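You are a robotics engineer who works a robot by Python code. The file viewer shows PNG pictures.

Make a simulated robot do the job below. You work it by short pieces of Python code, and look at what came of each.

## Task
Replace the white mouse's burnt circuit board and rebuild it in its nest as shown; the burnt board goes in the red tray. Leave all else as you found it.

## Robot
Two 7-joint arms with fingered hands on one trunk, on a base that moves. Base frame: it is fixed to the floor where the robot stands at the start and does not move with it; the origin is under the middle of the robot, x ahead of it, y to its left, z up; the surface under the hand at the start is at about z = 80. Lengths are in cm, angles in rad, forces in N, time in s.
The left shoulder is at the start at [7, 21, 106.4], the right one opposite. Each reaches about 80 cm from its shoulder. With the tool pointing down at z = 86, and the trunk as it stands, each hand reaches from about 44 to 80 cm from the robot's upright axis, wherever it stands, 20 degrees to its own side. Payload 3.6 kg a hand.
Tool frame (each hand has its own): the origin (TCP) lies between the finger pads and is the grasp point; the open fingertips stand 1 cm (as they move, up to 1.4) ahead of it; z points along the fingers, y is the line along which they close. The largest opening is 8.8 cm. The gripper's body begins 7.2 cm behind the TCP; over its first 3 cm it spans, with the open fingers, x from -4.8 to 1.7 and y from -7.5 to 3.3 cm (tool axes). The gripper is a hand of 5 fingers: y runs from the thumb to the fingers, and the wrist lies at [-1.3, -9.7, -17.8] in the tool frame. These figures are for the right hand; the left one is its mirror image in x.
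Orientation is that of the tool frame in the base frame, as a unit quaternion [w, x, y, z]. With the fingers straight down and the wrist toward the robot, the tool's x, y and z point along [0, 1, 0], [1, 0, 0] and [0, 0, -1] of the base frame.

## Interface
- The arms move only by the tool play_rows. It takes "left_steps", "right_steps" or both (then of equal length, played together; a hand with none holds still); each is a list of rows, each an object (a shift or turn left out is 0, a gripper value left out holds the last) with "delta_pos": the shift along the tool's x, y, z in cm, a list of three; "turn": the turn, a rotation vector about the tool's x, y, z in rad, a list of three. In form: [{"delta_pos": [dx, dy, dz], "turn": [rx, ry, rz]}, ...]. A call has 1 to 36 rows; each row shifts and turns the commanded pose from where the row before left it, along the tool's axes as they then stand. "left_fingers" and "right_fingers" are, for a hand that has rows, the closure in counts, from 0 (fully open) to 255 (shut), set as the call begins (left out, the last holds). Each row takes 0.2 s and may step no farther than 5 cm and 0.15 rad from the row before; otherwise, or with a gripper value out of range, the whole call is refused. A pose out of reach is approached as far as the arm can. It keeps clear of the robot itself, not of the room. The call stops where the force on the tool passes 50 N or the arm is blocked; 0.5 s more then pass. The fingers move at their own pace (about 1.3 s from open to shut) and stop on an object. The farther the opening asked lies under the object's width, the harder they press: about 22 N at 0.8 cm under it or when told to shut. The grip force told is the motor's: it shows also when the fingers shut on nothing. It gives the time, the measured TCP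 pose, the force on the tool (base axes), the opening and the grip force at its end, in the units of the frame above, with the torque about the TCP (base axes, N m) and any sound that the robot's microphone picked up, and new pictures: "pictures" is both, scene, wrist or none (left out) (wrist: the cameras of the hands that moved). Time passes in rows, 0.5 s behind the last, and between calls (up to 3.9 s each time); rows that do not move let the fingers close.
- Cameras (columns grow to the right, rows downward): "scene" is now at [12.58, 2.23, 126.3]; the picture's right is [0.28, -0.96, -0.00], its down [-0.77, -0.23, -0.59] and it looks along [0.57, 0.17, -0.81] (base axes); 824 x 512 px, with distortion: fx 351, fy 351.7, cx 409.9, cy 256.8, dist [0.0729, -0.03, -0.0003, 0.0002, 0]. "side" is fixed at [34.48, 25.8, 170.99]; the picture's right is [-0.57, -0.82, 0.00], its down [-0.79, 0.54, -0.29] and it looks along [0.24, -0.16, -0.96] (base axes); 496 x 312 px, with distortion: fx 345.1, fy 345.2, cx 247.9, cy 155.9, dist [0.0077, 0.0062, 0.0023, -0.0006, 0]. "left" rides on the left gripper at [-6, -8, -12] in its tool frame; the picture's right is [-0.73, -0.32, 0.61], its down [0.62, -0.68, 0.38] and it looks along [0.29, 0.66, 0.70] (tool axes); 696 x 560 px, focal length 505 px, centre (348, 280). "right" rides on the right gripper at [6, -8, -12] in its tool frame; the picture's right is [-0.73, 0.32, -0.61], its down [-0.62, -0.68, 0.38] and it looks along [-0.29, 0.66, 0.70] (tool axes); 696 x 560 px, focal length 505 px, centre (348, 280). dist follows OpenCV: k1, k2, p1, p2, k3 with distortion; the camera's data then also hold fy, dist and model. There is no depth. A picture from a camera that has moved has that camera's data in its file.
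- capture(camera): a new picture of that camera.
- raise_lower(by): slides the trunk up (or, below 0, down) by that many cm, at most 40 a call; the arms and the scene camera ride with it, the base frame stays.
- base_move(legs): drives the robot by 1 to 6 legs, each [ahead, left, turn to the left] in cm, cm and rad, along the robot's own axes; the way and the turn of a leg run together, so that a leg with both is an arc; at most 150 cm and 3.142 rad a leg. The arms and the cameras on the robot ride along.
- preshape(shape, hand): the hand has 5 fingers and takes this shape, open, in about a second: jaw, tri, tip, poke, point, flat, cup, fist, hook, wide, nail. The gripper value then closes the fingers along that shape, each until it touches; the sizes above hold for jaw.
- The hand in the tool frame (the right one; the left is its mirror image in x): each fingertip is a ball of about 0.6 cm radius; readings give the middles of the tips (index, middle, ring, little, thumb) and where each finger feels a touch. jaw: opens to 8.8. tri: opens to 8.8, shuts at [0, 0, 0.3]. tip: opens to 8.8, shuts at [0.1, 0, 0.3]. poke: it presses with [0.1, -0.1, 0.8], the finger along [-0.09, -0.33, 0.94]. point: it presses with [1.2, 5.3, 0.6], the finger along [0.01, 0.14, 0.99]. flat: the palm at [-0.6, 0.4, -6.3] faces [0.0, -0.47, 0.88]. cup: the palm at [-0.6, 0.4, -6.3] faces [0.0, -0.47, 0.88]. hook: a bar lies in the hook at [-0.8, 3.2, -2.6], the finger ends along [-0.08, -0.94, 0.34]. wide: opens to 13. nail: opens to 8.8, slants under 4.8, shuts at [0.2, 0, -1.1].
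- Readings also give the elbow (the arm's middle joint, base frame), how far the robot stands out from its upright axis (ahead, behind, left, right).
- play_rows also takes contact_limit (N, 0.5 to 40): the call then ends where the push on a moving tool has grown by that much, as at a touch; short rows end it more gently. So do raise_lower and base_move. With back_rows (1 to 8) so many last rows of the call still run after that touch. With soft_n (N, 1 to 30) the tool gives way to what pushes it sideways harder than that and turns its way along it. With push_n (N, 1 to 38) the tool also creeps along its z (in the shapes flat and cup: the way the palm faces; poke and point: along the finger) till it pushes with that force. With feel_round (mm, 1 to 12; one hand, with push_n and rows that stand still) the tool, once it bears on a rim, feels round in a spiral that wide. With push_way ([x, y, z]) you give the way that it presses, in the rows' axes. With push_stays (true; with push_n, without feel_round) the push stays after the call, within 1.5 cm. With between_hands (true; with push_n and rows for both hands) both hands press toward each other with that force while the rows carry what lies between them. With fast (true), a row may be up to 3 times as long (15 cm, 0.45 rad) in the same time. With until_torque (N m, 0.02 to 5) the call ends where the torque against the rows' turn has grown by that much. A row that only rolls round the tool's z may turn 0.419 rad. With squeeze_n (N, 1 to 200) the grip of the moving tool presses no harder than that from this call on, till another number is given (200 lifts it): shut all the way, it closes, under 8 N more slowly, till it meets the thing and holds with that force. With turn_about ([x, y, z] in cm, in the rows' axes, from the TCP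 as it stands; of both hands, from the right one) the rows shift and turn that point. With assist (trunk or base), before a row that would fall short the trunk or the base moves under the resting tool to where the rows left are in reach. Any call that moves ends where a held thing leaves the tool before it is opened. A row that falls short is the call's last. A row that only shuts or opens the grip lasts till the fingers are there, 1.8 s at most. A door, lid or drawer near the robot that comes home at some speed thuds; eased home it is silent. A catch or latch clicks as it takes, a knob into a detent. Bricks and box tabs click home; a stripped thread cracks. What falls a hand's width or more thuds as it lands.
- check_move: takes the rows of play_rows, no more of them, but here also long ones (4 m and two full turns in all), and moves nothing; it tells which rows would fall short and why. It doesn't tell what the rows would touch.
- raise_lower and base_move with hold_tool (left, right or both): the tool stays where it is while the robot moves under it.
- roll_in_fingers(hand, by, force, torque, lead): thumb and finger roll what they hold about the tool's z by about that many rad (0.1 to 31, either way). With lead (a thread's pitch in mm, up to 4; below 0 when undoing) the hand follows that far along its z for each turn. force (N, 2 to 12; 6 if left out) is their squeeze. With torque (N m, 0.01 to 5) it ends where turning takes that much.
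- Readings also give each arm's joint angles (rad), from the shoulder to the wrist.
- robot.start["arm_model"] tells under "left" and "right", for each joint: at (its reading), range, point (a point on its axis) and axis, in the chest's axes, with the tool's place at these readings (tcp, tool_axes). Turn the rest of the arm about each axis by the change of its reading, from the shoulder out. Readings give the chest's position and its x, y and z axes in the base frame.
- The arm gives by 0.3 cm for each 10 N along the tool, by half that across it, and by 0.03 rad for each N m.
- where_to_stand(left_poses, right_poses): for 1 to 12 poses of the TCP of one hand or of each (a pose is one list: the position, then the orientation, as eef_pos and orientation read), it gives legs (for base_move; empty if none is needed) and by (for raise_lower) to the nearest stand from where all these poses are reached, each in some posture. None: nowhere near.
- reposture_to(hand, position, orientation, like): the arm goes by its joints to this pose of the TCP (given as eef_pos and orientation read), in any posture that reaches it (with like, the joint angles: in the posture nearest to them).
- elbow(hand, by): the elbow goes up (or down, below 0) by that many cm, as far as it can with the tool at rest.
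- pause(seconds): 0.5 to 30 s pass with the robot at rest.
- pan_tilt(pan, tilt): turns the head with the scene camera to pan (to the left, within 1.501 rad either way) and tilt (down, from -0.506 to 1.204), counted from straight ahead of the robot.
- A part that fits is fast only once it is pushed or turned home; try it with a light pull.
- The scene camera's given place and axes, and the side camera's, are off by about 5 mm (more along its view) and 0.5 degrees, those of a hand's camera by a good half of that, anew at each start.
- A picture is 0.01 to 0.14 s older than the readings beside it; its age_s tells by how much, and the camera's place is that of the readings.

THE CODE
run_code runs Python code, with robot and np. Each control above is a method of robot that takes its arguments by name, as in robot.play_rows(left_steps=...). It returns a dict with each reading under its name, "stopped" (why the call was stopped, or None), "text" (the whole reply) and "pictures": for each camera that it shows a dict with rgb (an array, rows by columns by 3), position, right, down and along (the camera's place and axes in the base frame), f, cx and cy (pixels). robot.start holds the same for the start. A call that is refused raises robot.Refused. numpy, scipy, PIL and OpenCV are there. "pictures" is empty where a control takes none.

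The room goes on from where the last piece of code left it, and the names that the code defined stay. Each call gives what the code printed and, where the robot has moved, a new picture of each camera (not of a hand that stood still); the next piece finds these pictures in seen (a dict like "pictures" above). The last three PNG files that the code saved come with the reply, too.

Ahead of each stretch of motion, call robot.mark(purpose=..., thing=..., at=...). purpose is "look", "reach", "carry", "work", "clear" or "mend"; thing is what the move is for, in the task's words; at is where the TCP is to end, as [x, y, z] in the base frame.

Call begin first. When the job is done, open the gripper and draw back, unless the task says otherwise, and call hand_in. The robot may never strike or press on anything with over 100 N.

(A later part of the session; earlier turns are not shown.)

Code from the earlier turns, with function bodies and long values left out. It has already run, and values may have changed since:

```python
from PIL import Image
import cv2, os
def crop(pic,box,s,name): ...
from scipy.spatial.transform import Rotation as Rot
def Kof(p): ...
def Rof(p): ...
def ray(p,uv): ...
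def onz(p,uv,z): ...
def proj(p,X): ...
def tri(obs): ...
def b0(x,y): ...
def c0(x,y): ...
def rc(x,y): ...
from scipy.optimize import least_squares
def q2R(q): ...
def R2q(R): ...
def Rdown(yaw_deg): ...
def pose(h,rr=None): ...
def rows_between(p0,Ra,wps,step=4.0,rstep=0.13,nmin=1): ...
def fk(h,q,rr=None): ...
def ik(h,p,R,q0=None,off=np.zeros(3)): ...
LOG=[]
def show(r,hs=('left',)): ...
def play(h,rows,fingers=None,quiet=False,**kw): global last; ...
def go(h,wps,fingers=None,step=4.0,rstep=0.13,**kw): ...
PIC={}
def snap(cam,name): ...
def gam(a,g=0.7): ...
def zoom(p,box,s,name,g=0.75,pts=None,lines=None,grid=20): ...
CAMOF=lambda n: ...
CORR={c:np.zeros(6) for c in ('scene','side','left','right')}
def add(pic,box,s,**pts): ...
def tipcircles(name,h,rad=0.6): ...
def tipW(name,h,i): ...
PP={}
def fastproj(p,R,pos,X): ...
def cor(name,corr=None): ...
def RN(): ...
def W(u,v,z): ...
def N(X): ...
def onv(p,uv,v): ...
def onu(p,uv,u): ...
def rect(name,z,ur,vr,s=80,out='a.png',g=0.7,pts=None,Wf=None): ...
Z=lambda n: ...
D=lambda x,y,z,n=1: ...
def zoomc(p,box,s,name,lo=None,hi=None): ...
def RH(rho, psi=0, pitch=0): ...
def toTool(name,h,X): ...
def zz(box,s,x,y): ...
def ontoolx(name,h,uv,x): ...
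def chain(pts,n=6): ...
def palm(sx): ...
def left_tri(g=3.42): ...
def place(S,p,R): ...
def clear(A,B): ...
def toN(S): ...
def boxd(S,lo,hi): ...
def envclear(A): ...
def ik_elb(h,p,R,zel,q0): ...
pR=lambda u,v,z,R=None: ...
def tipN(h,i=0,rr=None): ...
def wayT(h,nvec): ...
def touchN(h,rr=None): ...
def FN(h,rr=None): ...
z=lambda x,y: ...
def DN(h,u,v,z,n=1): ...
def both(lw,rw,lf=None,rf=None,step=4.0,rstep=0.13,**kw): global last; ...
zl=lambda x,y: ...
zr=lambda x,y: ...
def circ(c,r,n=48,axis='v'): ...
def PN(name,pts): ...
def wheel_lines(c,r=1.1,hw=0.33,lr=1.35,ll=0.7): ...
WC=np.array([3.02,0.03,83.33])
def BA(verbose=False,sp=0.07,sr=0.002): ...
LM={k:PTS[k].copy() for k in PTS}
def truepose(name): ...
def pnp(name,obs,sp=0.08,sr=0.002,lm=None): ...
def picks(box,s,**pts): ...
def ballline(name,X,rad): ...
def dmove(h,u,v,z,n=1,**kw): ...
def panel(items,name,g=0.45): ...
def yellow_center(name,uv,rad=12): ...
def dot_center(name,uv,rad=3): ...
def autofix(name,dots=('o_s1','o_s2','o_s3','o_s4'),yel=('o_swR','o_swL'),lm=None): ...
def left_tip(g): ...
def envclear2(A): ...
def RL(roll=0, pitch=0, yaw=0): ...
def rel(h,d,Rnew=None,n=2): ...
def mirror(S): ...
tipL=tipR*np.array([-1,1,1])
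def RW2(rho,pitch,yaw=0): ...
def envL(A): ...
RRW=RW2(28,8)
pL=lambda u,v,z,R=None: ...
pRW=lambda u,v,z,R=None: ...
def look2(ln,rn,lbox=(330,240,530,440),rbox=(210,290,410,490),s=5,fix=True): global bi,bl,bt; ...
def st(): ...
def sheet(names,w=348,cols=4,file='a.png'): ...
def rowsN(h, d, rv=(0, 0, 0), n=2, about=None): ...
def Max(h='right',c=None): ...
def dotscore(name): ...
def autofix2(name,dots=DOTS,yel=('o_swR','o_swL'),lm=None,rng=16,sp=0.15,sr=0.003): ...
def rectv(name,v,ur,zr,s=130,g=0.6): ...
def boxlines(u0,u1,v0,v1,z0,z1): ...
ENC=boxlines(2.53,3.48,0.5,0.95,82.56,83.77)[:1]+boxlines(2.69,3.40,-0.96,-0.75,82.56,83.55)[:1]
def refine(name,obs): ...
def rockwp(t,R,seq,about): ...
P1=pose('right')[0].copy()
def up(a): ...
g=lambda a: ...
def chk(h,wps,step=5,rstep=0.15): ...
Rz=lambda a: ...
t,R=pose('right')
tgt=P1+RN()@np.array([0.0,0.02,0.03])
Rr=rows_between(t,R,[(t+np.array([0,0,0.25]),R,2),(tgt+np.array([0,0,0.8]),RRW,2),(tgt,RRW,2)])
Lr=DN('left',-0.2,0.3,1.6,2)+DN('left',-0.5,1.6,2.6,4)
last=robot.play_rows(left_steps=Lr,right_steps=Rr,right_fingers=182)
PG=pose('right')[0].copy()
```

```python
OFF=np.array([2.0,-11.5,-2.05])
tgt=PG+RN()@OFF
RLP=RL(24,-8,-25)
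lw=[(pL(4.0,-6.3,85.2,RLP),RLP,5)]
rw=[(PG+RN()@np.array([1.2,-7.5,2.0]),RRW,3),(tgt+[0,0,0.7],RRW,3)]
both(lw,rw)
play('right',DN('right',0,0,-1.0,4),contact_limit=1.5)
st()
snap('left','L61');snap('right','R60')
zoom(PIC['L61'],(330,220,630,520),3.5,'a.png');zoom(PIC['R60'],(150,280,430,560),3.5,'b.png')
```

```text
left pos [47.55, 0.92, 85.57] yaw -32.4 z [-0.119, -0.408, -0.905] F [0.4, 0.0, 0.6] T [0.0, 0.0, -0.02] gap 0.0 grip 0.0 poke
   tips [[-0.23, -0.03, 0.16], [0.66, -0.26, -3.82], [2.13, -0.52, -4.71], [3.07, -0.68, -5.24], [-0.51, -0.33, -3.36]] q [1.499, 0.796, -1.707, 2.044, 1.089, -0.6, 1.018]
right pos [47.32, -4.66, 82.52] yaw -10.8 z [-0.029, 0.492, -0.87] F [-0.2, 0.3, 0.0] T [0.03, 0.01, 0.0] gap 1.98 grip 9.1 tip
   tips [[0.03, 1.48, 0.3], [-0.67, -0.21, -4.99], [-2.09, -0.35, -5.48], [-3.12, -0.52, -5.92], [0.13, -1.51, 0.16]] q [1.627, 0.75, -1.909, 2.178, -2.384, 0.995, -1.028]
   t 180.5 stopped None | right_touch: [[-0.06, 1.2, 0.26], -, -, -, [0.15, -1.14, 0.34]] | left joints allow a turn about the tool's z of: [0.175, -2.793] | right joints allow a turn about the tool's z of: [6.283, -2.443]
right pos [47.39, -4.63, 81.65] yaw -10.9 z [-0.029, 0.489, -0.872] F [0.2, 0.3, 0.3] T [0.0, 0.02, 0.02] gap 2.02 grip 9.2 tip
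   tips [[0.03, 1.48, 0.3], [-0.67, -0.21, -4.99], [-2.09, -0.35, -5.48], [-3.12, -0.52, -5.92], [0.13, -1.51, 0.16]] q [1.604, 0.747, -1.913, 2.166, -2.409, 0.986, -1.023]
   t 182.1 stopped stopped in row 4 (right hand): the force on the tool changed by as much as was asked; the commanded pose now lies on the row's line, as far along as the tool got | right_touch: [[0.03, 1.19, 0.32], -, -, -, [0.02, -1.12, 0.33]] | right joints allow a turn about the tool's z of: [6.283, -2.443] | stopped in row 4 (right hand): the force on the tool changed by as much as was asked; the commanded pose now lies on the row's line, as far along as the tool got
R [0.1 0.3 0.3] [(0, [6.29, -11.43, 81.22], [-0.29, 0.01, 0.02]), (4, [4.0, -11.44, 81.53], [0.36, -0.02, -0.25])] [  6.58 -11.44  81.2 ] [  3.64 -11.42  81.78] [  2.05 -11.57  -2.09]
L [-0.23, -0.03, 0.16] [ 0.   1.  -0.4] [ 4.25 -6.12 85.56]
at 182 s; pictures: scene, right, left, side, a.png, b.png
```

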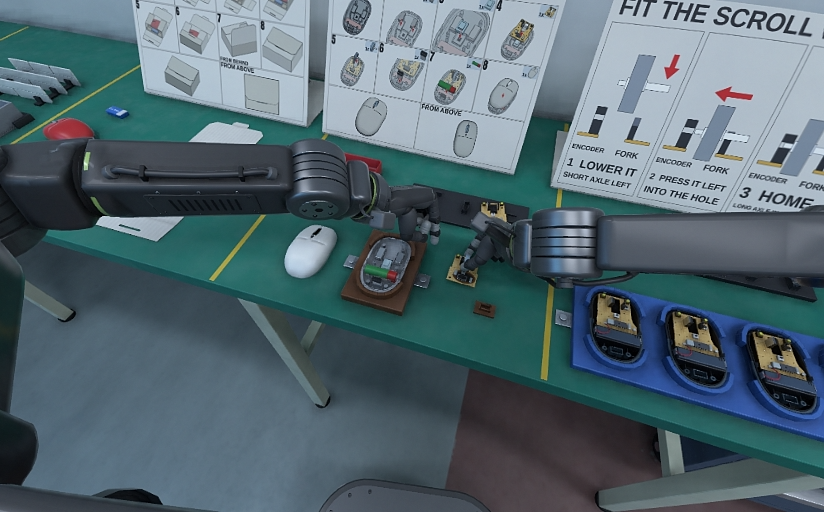

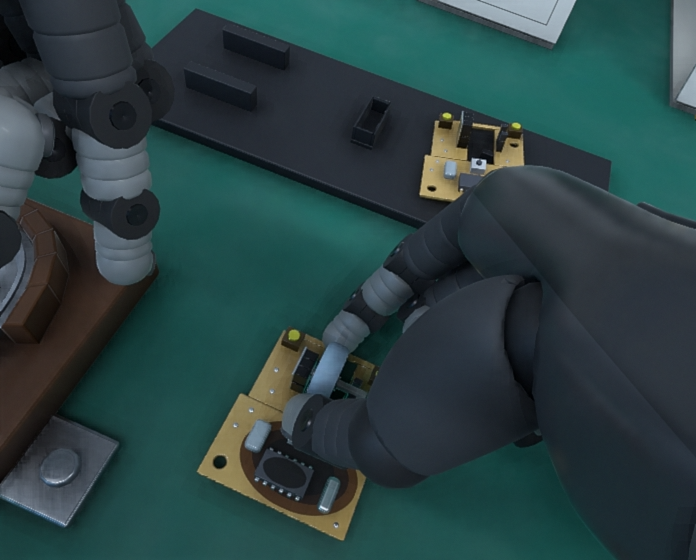

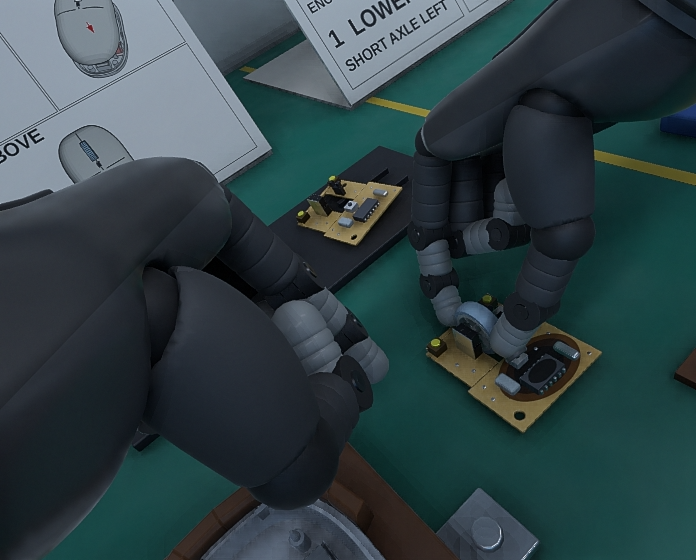

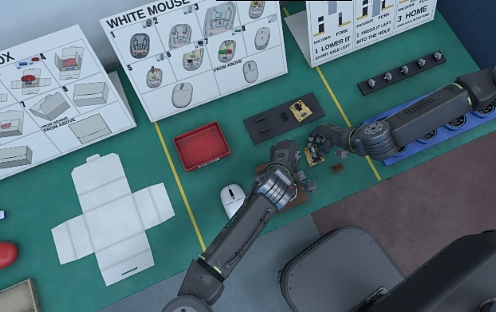

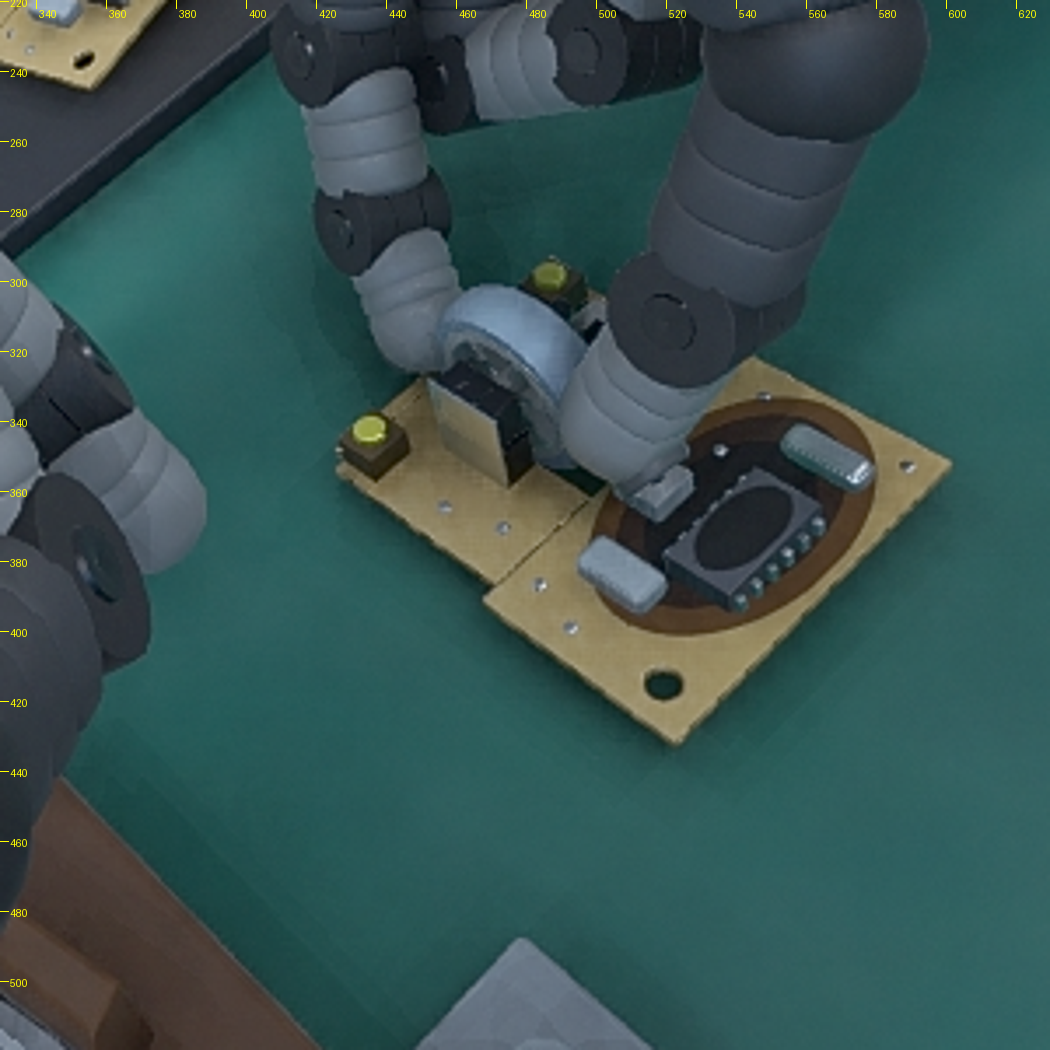

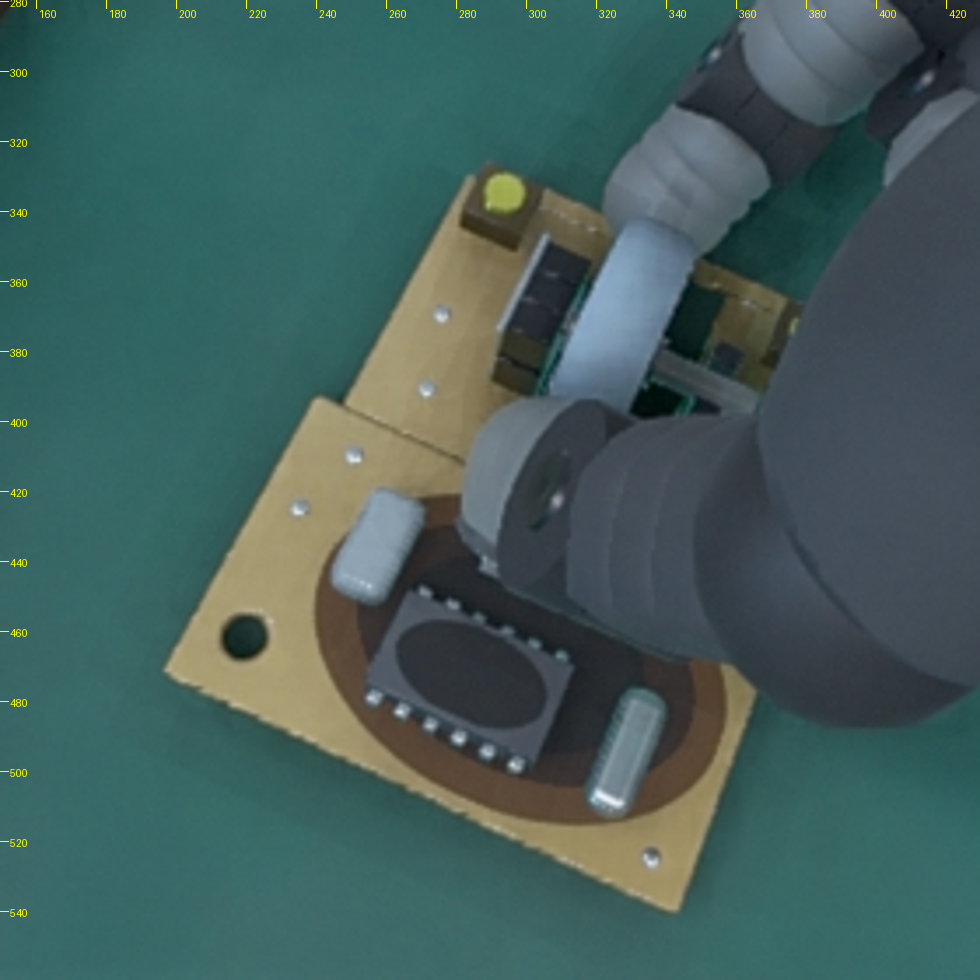

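```python
fd=np.array([0.09,-0.33,0.94])
for a in ((12,-22,-25),(14,-20,-20),(15,-22,-15)):
    R=RL(*a);print(a,(RN().T@R@fd).round(2),chk('left',[(pL(3.75,-10.55,82.6,R),R),(pL(3.75,-10.55,81.1,R),R)])[1][:300])
```

```text
(12, -22, -25) [-0.01 -0.13 -0.99] every row is in reach
left fingertips at the last pose, as now bent (base frame): [[46.3, -3.1, 81.1], [45.8, -0.7, 84.5], [46.2, 0.8, 84.8], [46.6, 1.9, 85.0], [45.2, -1.9, 84.3]]
(14, -20, -20) [-0.04 -0.15 -0.99] every row is in reach
left fingertips at the last pose, as now bent (base frame): [[46.3, -3.1, 81.1], [45.8, -0.7, 84.5], [46.1, 0.9, 84.8], [46.4, 1.9, 85.0], [45.3, -1.9, 84.3]]
(15, -22, -15) [ 0.   -0.18 -0.98] every row is in reach
left fingertips at the last pose, as now bent (base frame): [[46.4, -3.1, 81.1], [45.5, -0.7, 84.4], [45.6, 0.9, 84.7], [45.9, 2.0, 84.8], [45.1, -1.9, 84.3]]
at 182 s; pictures: scene, side
```

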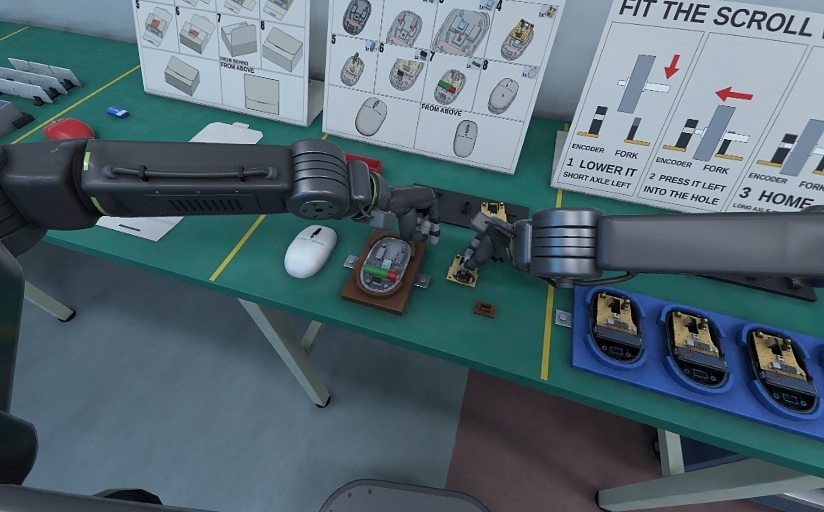

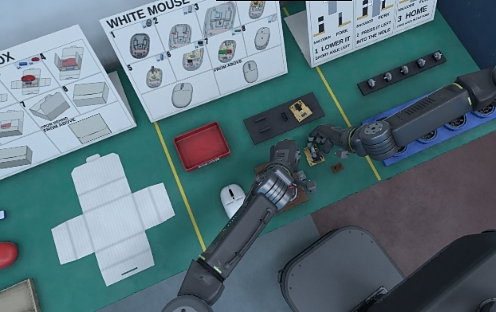

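```python
RLV=RL(14,-20,-20)
PB=pose('right')[0].copy()
robot.mark(purpose="clear",thing="burnt board with the wheel",at=[float(x) for x in PB+RN()@np.array([0.5,-6.5,2.6])])
play('right',Z(1)+DN('right',0,-0.3,1.6,2),fingers=172,quiet=True)
robot.mark(purpose="reach",thing="burnt board, behind the encoder",at=[float(x) for x in pL(3.75,-10.5,82.6,RLV)])
lw=[(pL(3.9,-8.6,84.6,RLV),RLV,3),(pL(3.75,-10.5,82.8,RLV),RLV,2)]
rw=[(PB+RN()@np.array([0.5,-6.5,2.6]),RRW,3)]
both(lw,rw)
snap('left','L62');snap('right','R61')
zoom(PIC['L62'],(300,260,580,540),3.5,'a.png');zoom(PIC['R61'],(0,220,330,560),3,'b.png')
```

```text
left pos [46.43, -2.73, 82.74] yaw -26.0 z [0.176, -0.369, -0.913] F [-0.2, -0.3, 0.7] T [0.02, -0.02, 0.0] gap 0.0 grip 0.0 poke
   tips [[-0.23, -0.03, 0.16], [0.66, -0.26, -3.82], [2.13, -0.52, -4.71], [3.07, -0.68, -5.24], [-0.51, -0.33, -3.36]] q [1.232, 0.668, -1.6, 2.183, 0.323, -0.935, 1.447]
right pos [46.46, -11.16, 84.22] yaw -11.0 z [-0.03, 0.482, -0.876] F [-0.4, 0.1, -0.4] T [-0.05, -0.01, 0.0] gap 2.95 grip 0.1 tip
   tips [[0.01, 2.01, 0.23], [-0.65, -0.34, -4.01], [-2.11, -0.59, -4.6], [-3.1, -0.71, -5.21], [0.01, -2.06, 0.2]] q [1.688, 0.991, -1.923, 2.269, -2.299, 0.937, -1.208]
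   t 186.2 stopped None | left joints allow a turn about the tool's z of: [4.189, -0.524] | right joints allow a turn about the tool's z of: [2.793, -2.094]
at 186 s; pictures: scene, right, left, side, a.png, b.png
```

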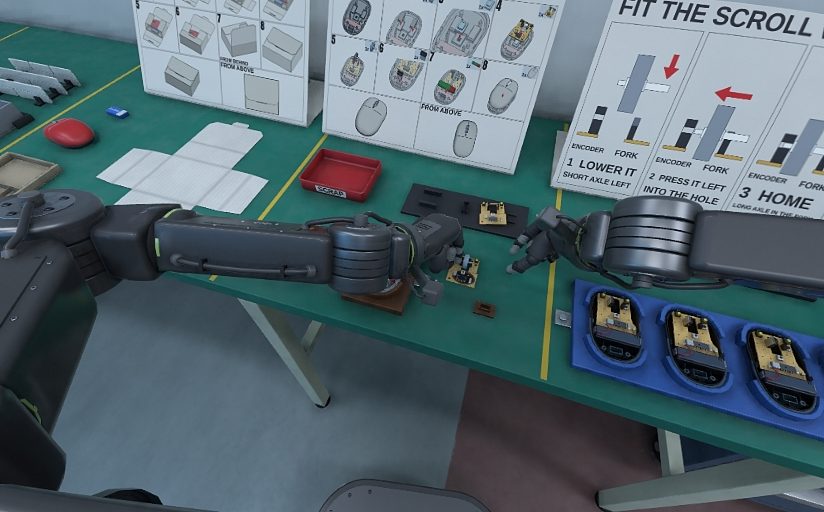

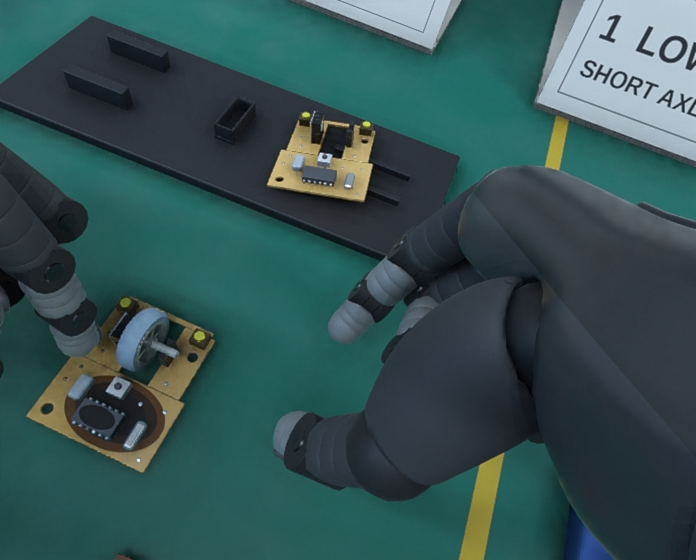

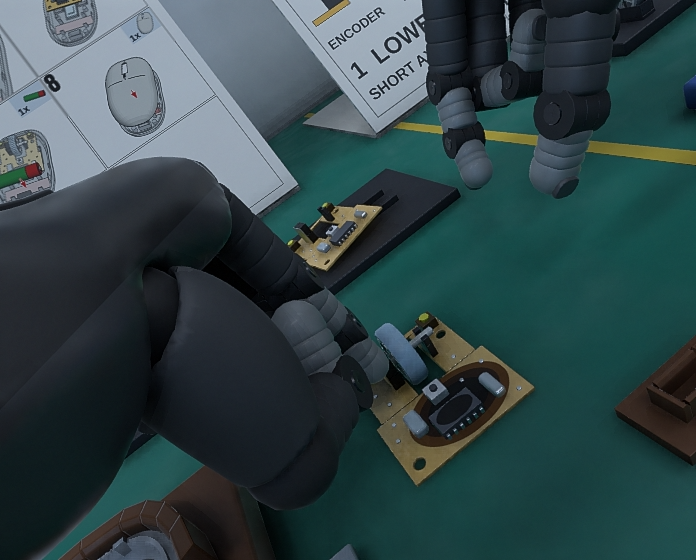

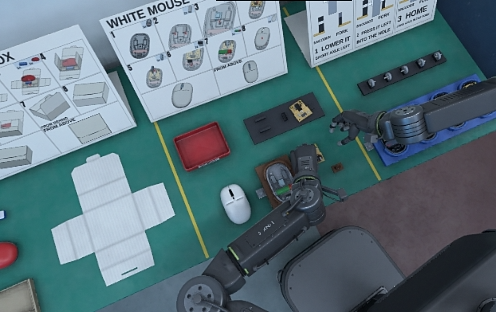

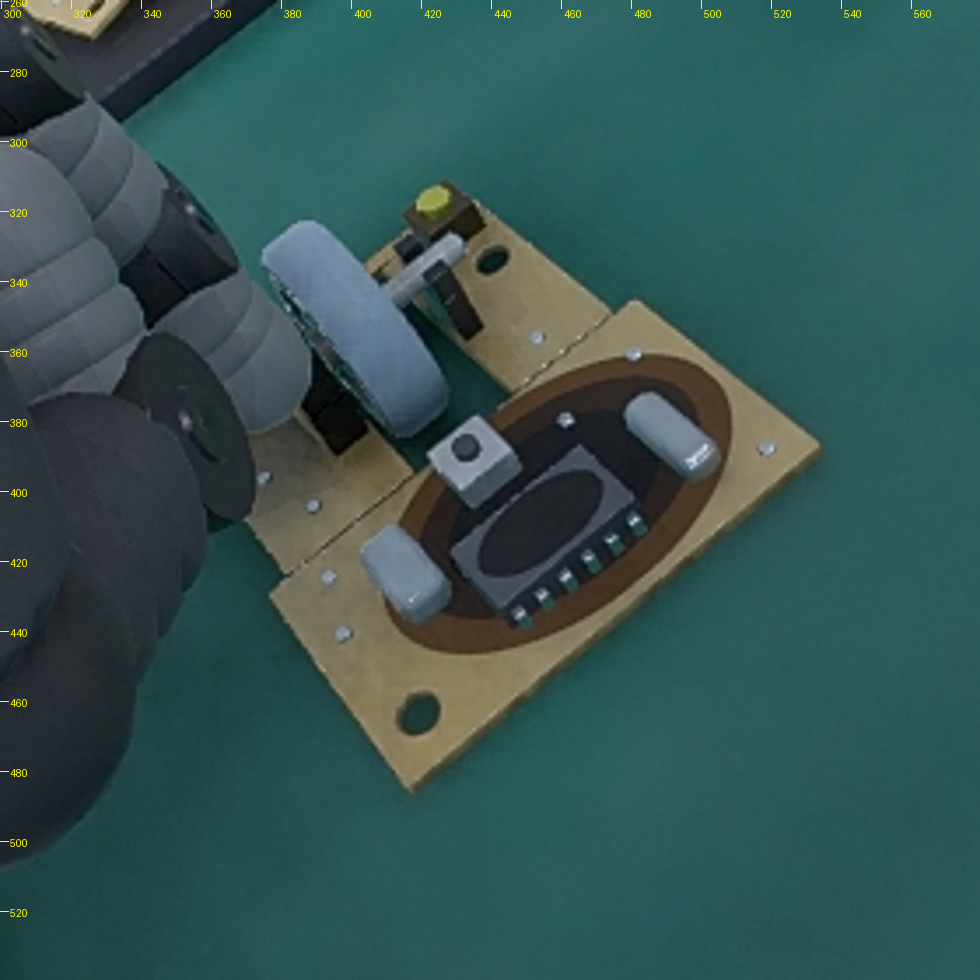

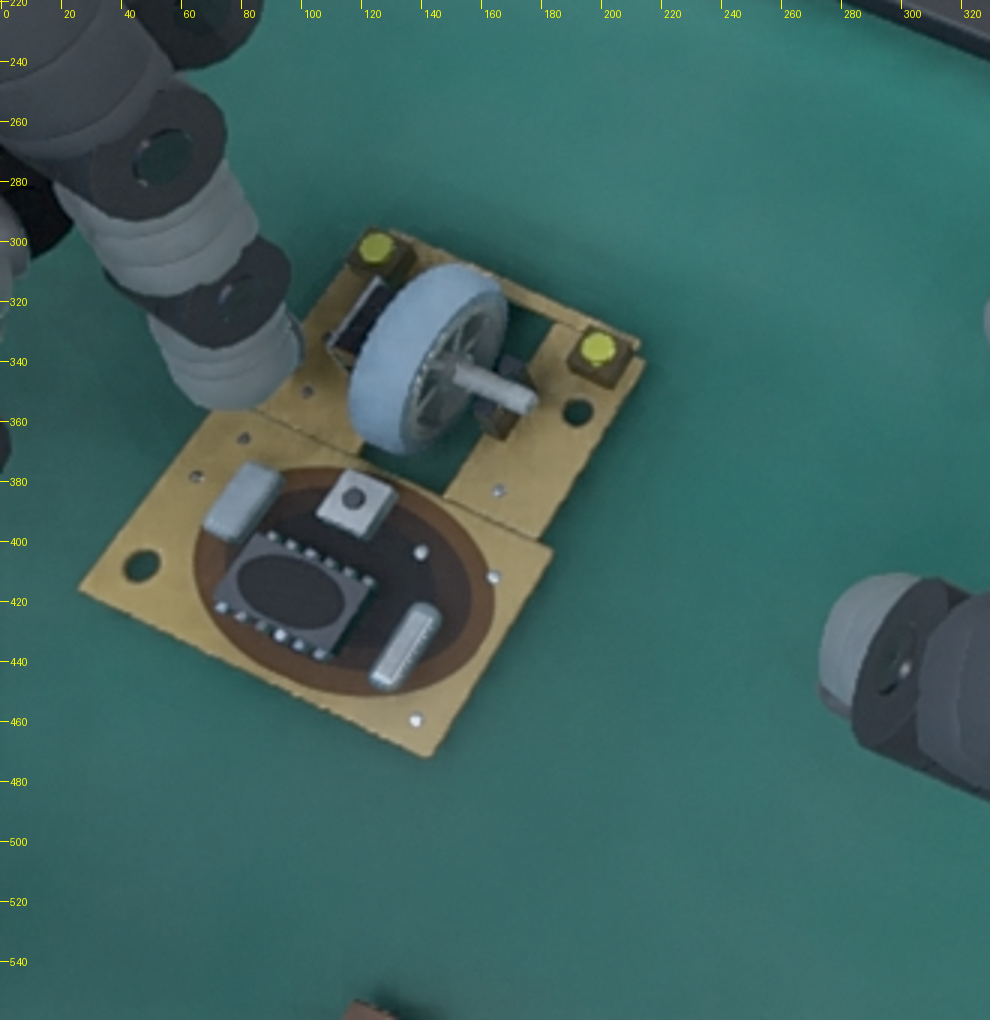

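```python
BM={k[2:]:N(v) for k,v in LM.items() if k.startswith('o_') and k not in('o_forkRB','o_pinL')}
BM['hL']=np.array([-0.28,1.81,82.56]);BM['hR']=np.array([3.37,-1.55,82.56])
B0=np.array([1.8,0,82.56])
def bw(x,P):  # board coords -> base frame
    return W(*(B0+x[:3]+Rot.from_rotvec(x[3:6]).as_matrix()@(np.array(P,float)-B0)))
def camfix(name,e):
    p=PIC[name];R=Rof(p);c=CORR[CAMOF(name)]+e;return Rot.from_rotvec(c[3:]).as_matrix()@R,np.array(p['position'])+R.T@c[:3]
def fitboard(obs,x0,sp=0.1,sr=0.002,fixed=(),prior=None):
    names=list(obs)
    def f(x):
        r=[]
        for i,n in enumerate(names):
            e=x[6+6*i:12+6*i];Rc,pos=camfix(n,PP.get(n,np.zeros(6)) if n in fixed else e)
            for k,uv in obs[n].items():
                X=LM[k[1:]] if k.startswith('@') else bw(x,BM[k])
                r+=list((fastproj(PIC[n],Rc,pos,X)-uv)/0.4)
            r+=list(e[:3]/sp)+list(e[3:]/sr)
        if prior: r+=list(prior(x))
        return np.array(r)
    s=least_squares(f,np.r_[x0,np.zeros(6*len(names))],loss='soft_l1');j=0
    for i,n in enumerate(names):
        if n not in fixed: PP[n]=s.x[6+6*i:12+6*i]
        m=len(obs[n]);print(n,PP[n][:3].round(2),{k:(s.fun[j+2*a:j+2*a+2]*0.4).round(1).tolist() for a,k in enumerate(obs[n])});j+=2*m+6
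    C=np.linalg.inv(s.jac.T@s.jac);print('shift',s.x[:3].round(2),'rot deg',np.degrees(s.x[3:6]).round(1),'sd',np.sqrt(np.diag(C))[:3].round(2),np.degrees(np.sqrt(np.diag(C))[3:6]).round(1))
    return s.x[:6]
def refineB(name,obs):
    o={}
    for k,uv in obs.items():
        c=dot_center(name,uv,2) if k in('s1','s2','s3','s4','l1','l2','l3') else yellow_center(name,np.array(uv),7) if k in('swL','swR') else None
        o[k]=np.array(uv) if c is None or np.linalg.norm(c-uv)>1.5 else c
    return o
oL=refineB('L62',picks((300,260,580,540),3.5,swR=(432,202),hR=(492,258),s1=(537,337),s4=(633,353),s2=(565,419),s3=(767,448),dpi=(465,446),l1=(313,506),l2=(328,577),l3=(344,633),hL=(418,712),RL=(410,790),RR=(822,445),stR=(636,300),stL=(272,594)))
oR=refineB('R61',picks((0,220,330,560),3,swR=(598,347),swL=(376,246),hR=(577,411),s1=(499,491),s4=(493,577),s2=(420,552),s3=(416,720),dpi=(354,498),l1=(307,392),l2=(244,439),l3=(197,476),hL=(142,565),RL=(79,588),RR=(430,755),stR=(553,549)))
XO=fitboard({'L62':oL,'R61':oR},np.array([2,-11.5,-2,0,0,0.]))
tl,Rl=truepose('L62');print('tip',N(tl+Rl@tipL).round(2),'target',N(bw(XO,(1.7,0.97,83.3))).round(2),'wheel bottom',N(bw(XO,(3.02,0.03,82.25))).round(2),N(bw(XO,(-0.77,0,82.56))).round(2),tipL)
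```

```text
L62 [0.   0.06 0.03] {'swR': [0.3, -0.2], 'hR': [-0.9, 1.1], 's1': [0.4, -0.2], 's4': [0.1, -0.3], 's2': [-0.2, -0.2], 's3': [-0.3, -0.0], 'dpi': [0.0, 0.3], 'l1': [0.5, 0.2], 'l2': [0.4, -0.4], 'l3': [0.6, 0.0], 'hL': [0.0, 0.4], 'RL': [-0.8, -0.2], 'RR': [0.0, 0.5], 'stR': [-0.1, -0.3], 'stL': [-0.6, 0.1]}
R61 [ 0.03 -0.01 -0.06] {'swR': [0.0, 0.2], 'swL': [-0.0, 0.1], 'hR': [-0.3, -0.2], 's1': [0.2, -0.0], 's4': [0.2, -0.2], 's2': [0.1, -0.4], 's3': [0.1, -0.4], 'dpi': [0.0, -0.1], 'l1': [-0.5, -0.0], 'l2': [0.1, 0.0], 'l3': [-0.6, -0.4], 'hL': [0.1, 0.1], 'RL': [0.1, 0.2], 'RR': [-0.2, 1.0], 'stR': [0.1, 0.6]}
shift [  2.1  -11.55  -2.12] rot deg [-0.  -3.8 -1.4] sd [0.08 0.08 0.09] [0.3 0.3 0.1]
tip [  3.62 -10.29  82.6 ] target [  3.77 -10.58  81.17] wheel bottom [  5.14 -11.56  80.21] [  1.34 -11.49  80.26] [-0.25 -0.1   0.27]
at 186 s; pictures: none, as the robot has not moved
```

```python
robot.mark(purpose="work",thing="press the burnt board down to free the wheel",at=[float(x) for x in pL(3.8,-10.58,81.1,RLV)])
play('left',DN('left',0.16,-0.28,-0.5,1)+DN('left',0,0,-0.75,2),quiet=True)
play('left',Z(6),push_n=30,push_way=wayT('left',[0,0,-1]))
print(FN('left').round(1),touchN('left'),tipN('left').round(2))
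snap('left','L63');snap('right','R62')
zoom(PIC['L63'],(300,240,580,520),3.5,'a.png');zoom(PIC['R62'],(10,270,240,500),4.4,'b.png')
```

```text
left pos [46.27, -3.07, 80.96] yaw -25.8 z [0.197, -0.378, -0.905] F [-1.9, 3.2, 30.9] T [-0.08, -0.16, 0.04] gap 0.0 grip 0.0 poke
   tips [[-0.23, 0.23, 0.26], [0.66, -0.26, -3.82], [2.13, -0.52, -4.71], [3.07, -0.68, -5.24], [-0.51, -0.33, -3.36]] q [1.178, 0.656, -1.616, 2.147, 0.227, -0.906, 1.475]
   t 189.0 stopped None | left_mean force: [-0.75, 1.76, 19.47] | left_touch: [[0.27, 0.29, 0.84], -, -, -, -] | right_mean force: [0.02, 0.11, 0.1] | left joints allow a turn about the tool's z of: [4.363, -0.524]
[-1.1  1.6 19.5] [(0, [4.33, -10.4, 80.24], [0.38, 0.25, -0.62])] [  3.95 -10.64  80.86]
at 189 s; pictures: scene, left, side, a.png, b.png
```

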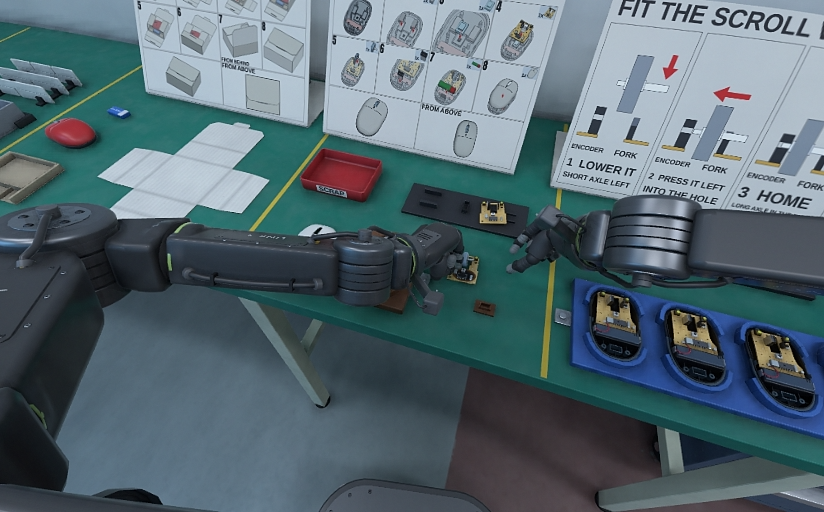

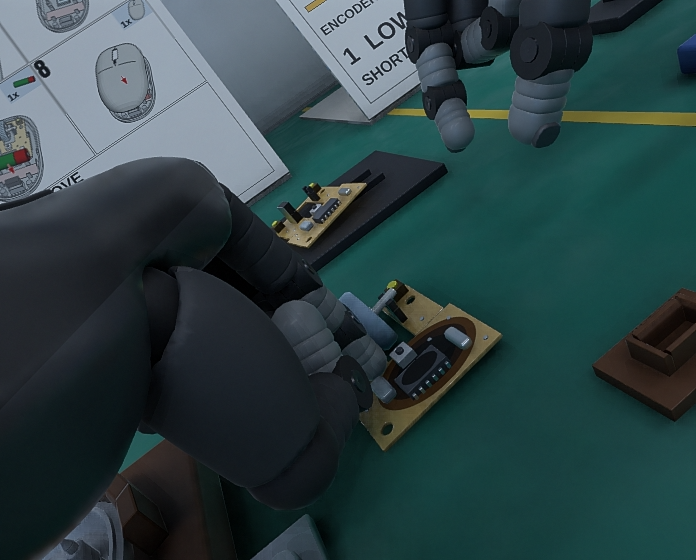

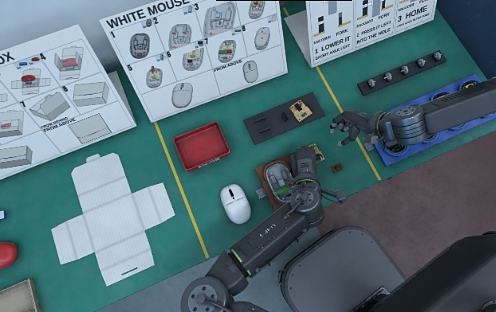

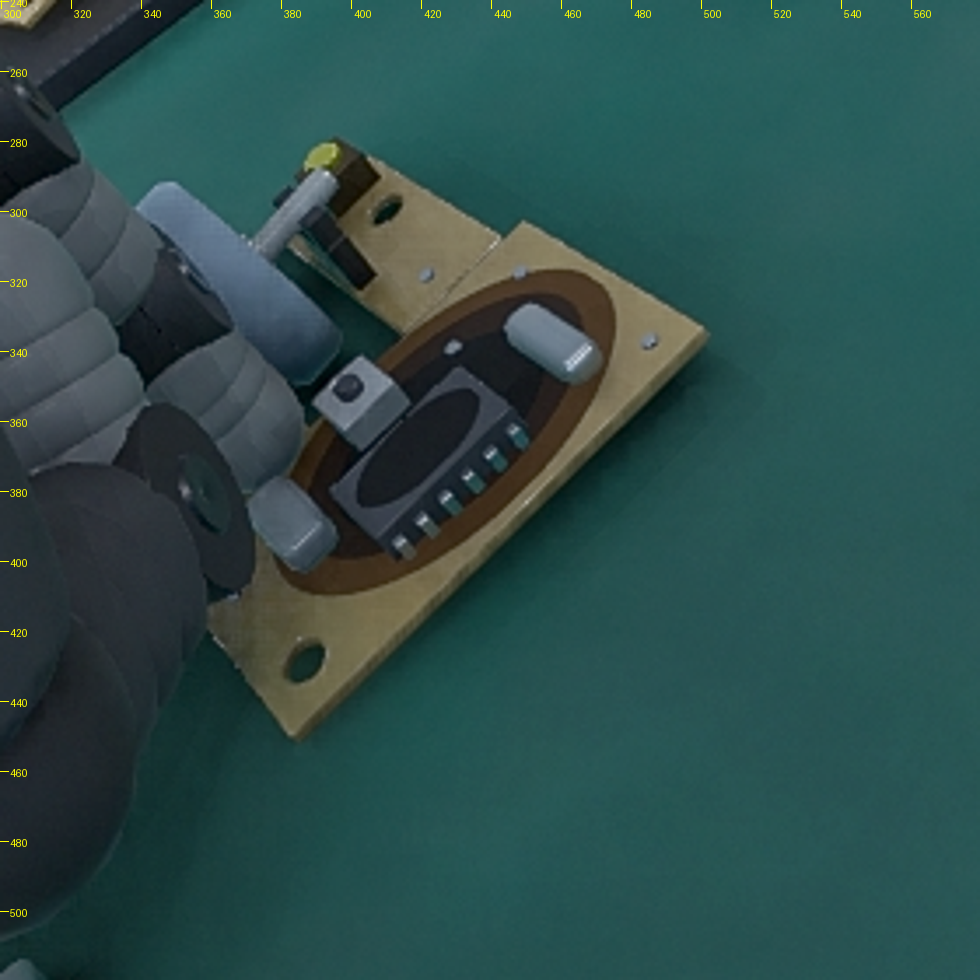

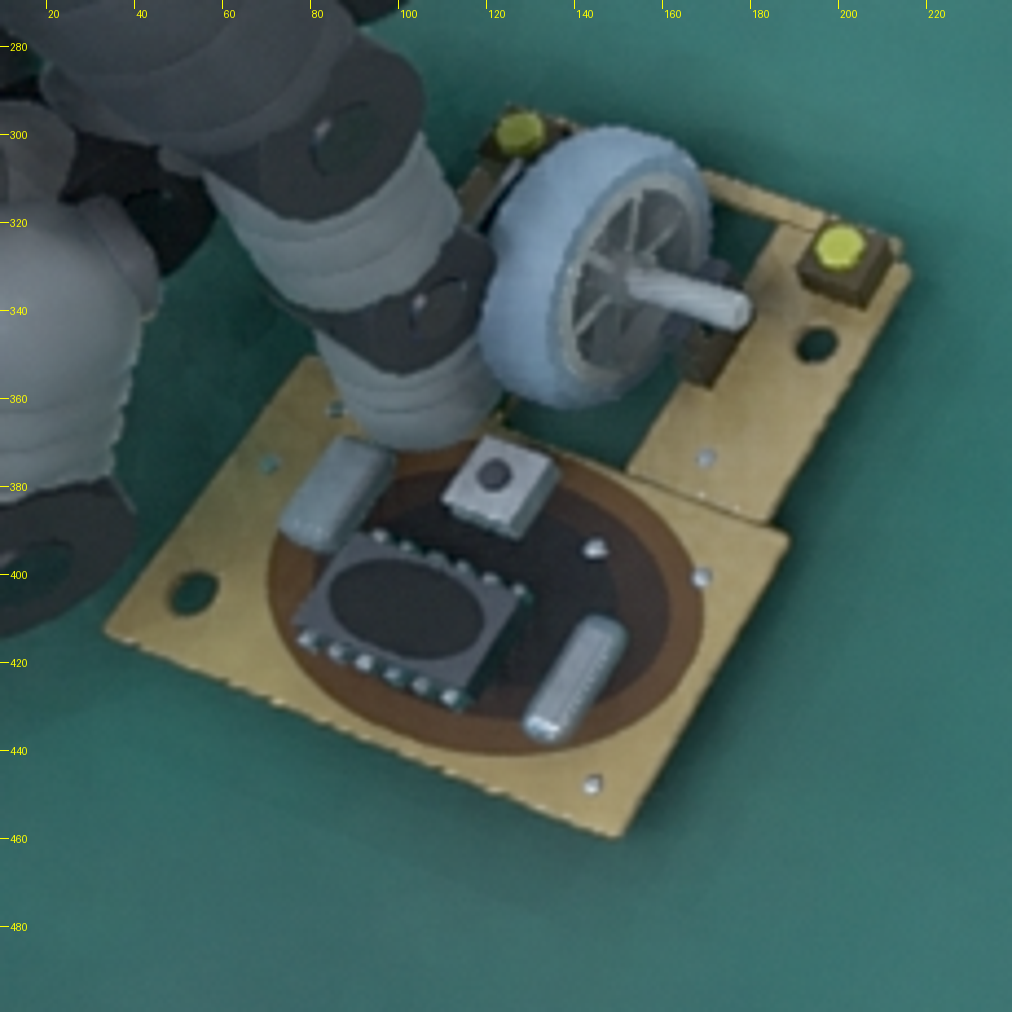

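```python
oL=refineB('L63',picks((300,240,580,520),3.5,swR=(322,157),hR=(387,209),s1=(426,274),s4=(519,272),s2=(453,347),s3=(649,342),dpi=(347,385),hL=(304,661),RL=(296,738),RR=(708,331),stR=(524,221)))
oR=refineB('R62',picks((10,270,240,500),4.4,swR=(840,244),swL=(520,131),hR=(816,344),s1=(705,458),s4=(701,577),s2=(595,547),s3=(592,784),dpi=(493,474),l3=(268,463),hL=(192,592),RL=(103,630),RR=(622,838),stR=(791,538)))
XO=fitboard({'L63':oL,'R62':oR},XO)
def PB_(name,x,l): return proj(cor(name),[bw(x,p) for p in l])
zoom(PIC['R62'],(100,285,220,405),9,'a.png',lines=[PB_('R62',XO,l) for l in wheel_lines(WC,1.08,0.32)+ENC])
zoom(PIC['L63'],(325,265,445,385),9,'b.png',lines=[PB_('L63',XO,l) for l in wheel_lines(WC,1.08,0.32)+ENC])
for p in ((3.02,0.35,82.25),(3.02,0.2,82.25),(-0.77,2.23,82.45),(4.3,2.0,82.45),(1.76,2.23,82.45)): print(N(bw(XO,p)).round(2))
```

```text
L63 [-0.02 -0.01 -0.02] {'swR': [-0.1, -0.1], 'hR': [-1.0, 0.6], 's1': [0.7, -0.3], 's4': [0.5, -0.1], 's2': [0.1, 0.1], 's3': [0.2, 0.2], 'dpi': [0.1, 0.5], 'hL': [0.1, -0.2], 'RL': [-1.2, -0.1], 'RR': [-0.6, -0.1], 'stR': [0.1, -0.2]}
R62 [0.01 0.01 0.02] {'swR': [0.6, -0.3], 'swL': [-0.1, 0.0], 'hR': [-0.4, -0.5], 's1': [0.0, 0.2], 's4': [0.2, -0.0], 's2': [-0.0, 0.1], 's3': [0.3, -0.4], 'dpi': [0.3, -0.0], 'l3': [0.0, 0.5], 'hL': [0.2, 0.0], 'RL': [-0.0, -0.0], 'RR': [-1.9, 0.5], 'stR': [-0.8, -0.0]}
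shift [  2.33 -11.59  -2.13] rot deg [-5.9 -0.2  0.7] sd [0.08 0.08 0.08] [0.3 0.2 0.2]
[  5.35 -11.25  80.09]
[  5.35 -11.4   80.1 ]
[ 1.53 -9.41 80.08]
[ 6.61 -9.58 80.12]
[ 4.06 -9.38 80.09]
at 189 s; pictures: a.png, b.png
```

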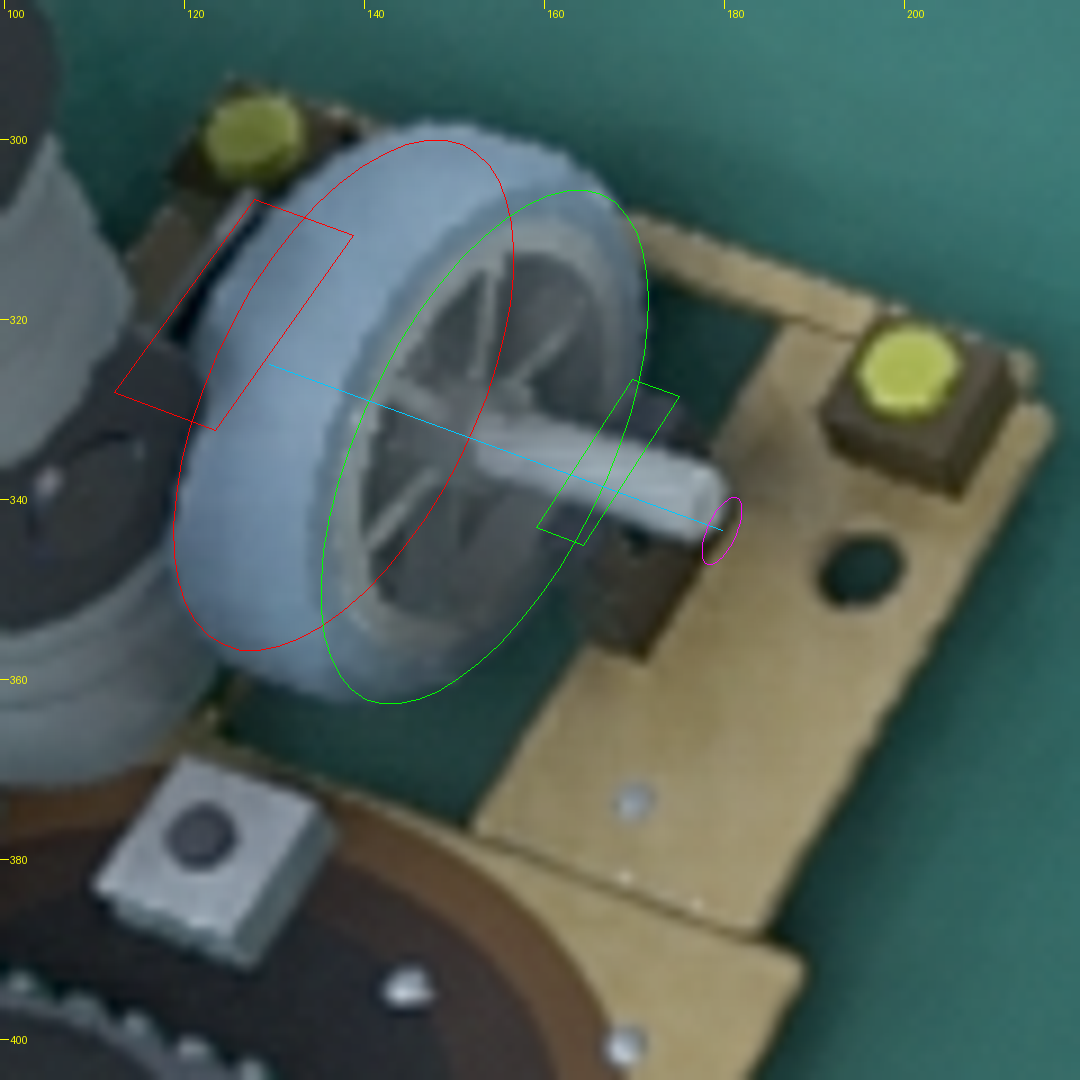

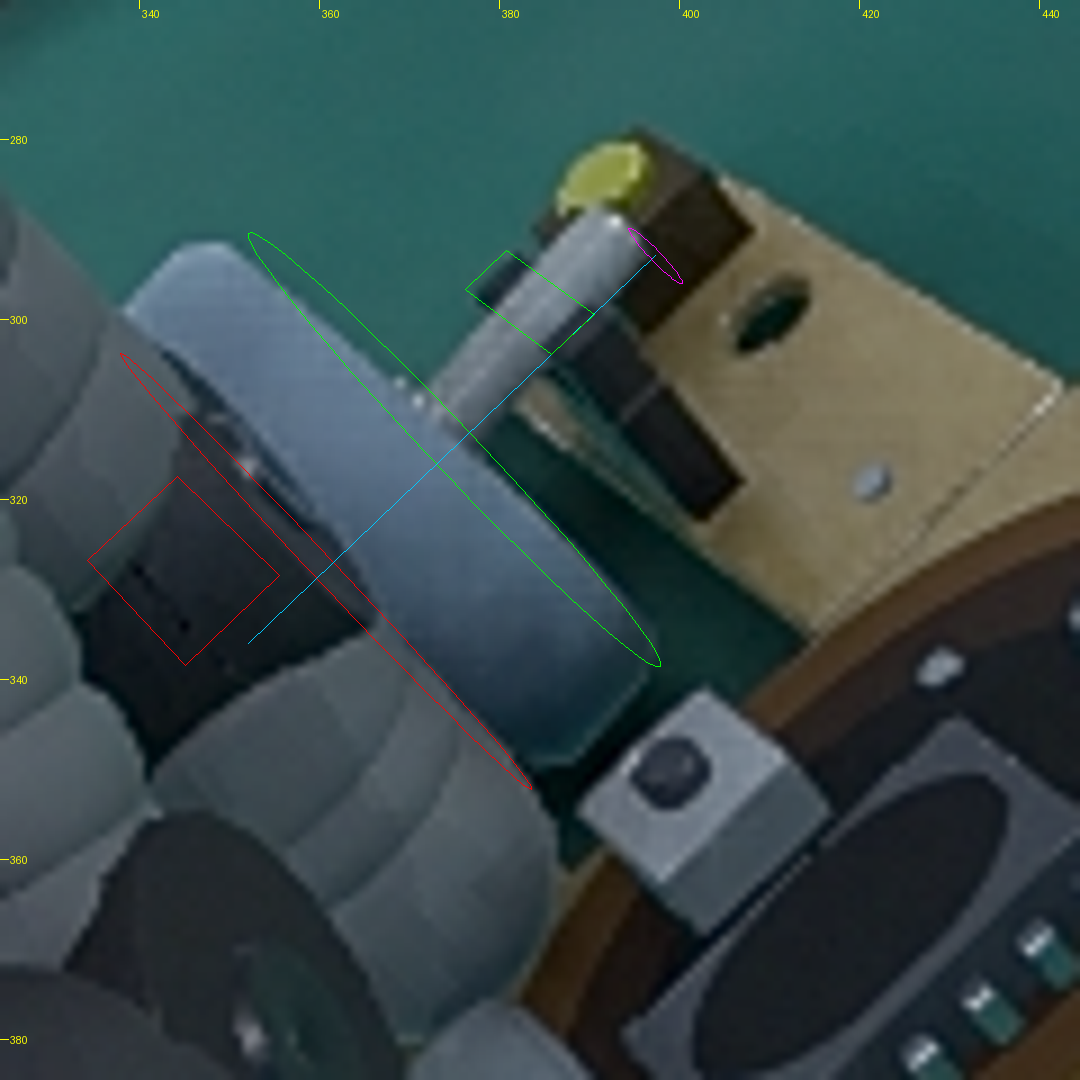

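```python
XO0=np.array([2.1,-11.55,-2.12,*np.radians([0,-3.8,-1.4])])
zoom(PIC['R61'],(100,290,220,410),9,'a.png',lines=[PB_('R61',XO0,l) for l in wheel_lines(WC,1.08,0.32)+ENC])
zoom(PIC['L62'],(350,300,470,420),9,'b.png',lines=[PB_('L62',XO0,l) for l in wheel_lines(WC,1.08,0.32)+ENC])
def rectB(name,x,v,ur=(1.7,4.35),zr=(82.05,84.7),s=170,g=0.6):
    us=np.arange(ur[0],ur[1],1/s);zs=np.arange(zr[1],zr[0],-1/s);U,Zz=np.meshgrid(us,zs)
    o=bw(x,(0,v,0));X=o+U.reshape(-1,1)*(bw(x,(1,v,0))-o)+Zz.reshape(-1,1)*(bw(x,(0,v,1))-o)
    uv=proj(cor(name),X).reshape(U.shape+(2,)).astype(np.float32)
    return cv2.remap(gam(PIC[name]['rgb'],g),uv[...,0],uv[...,1],cv2.INTER_CUBIC)
autofix('R34')
Image.fromarray(np.hstack([rectB('R34',np.zeros(6),-0.27),rectB('R61',XO0,-0.27),rectB('R62',XO,-0.27)])).save('c.png')
```

```text
at 189 s; pictures: a.png, b.png, c.png
```

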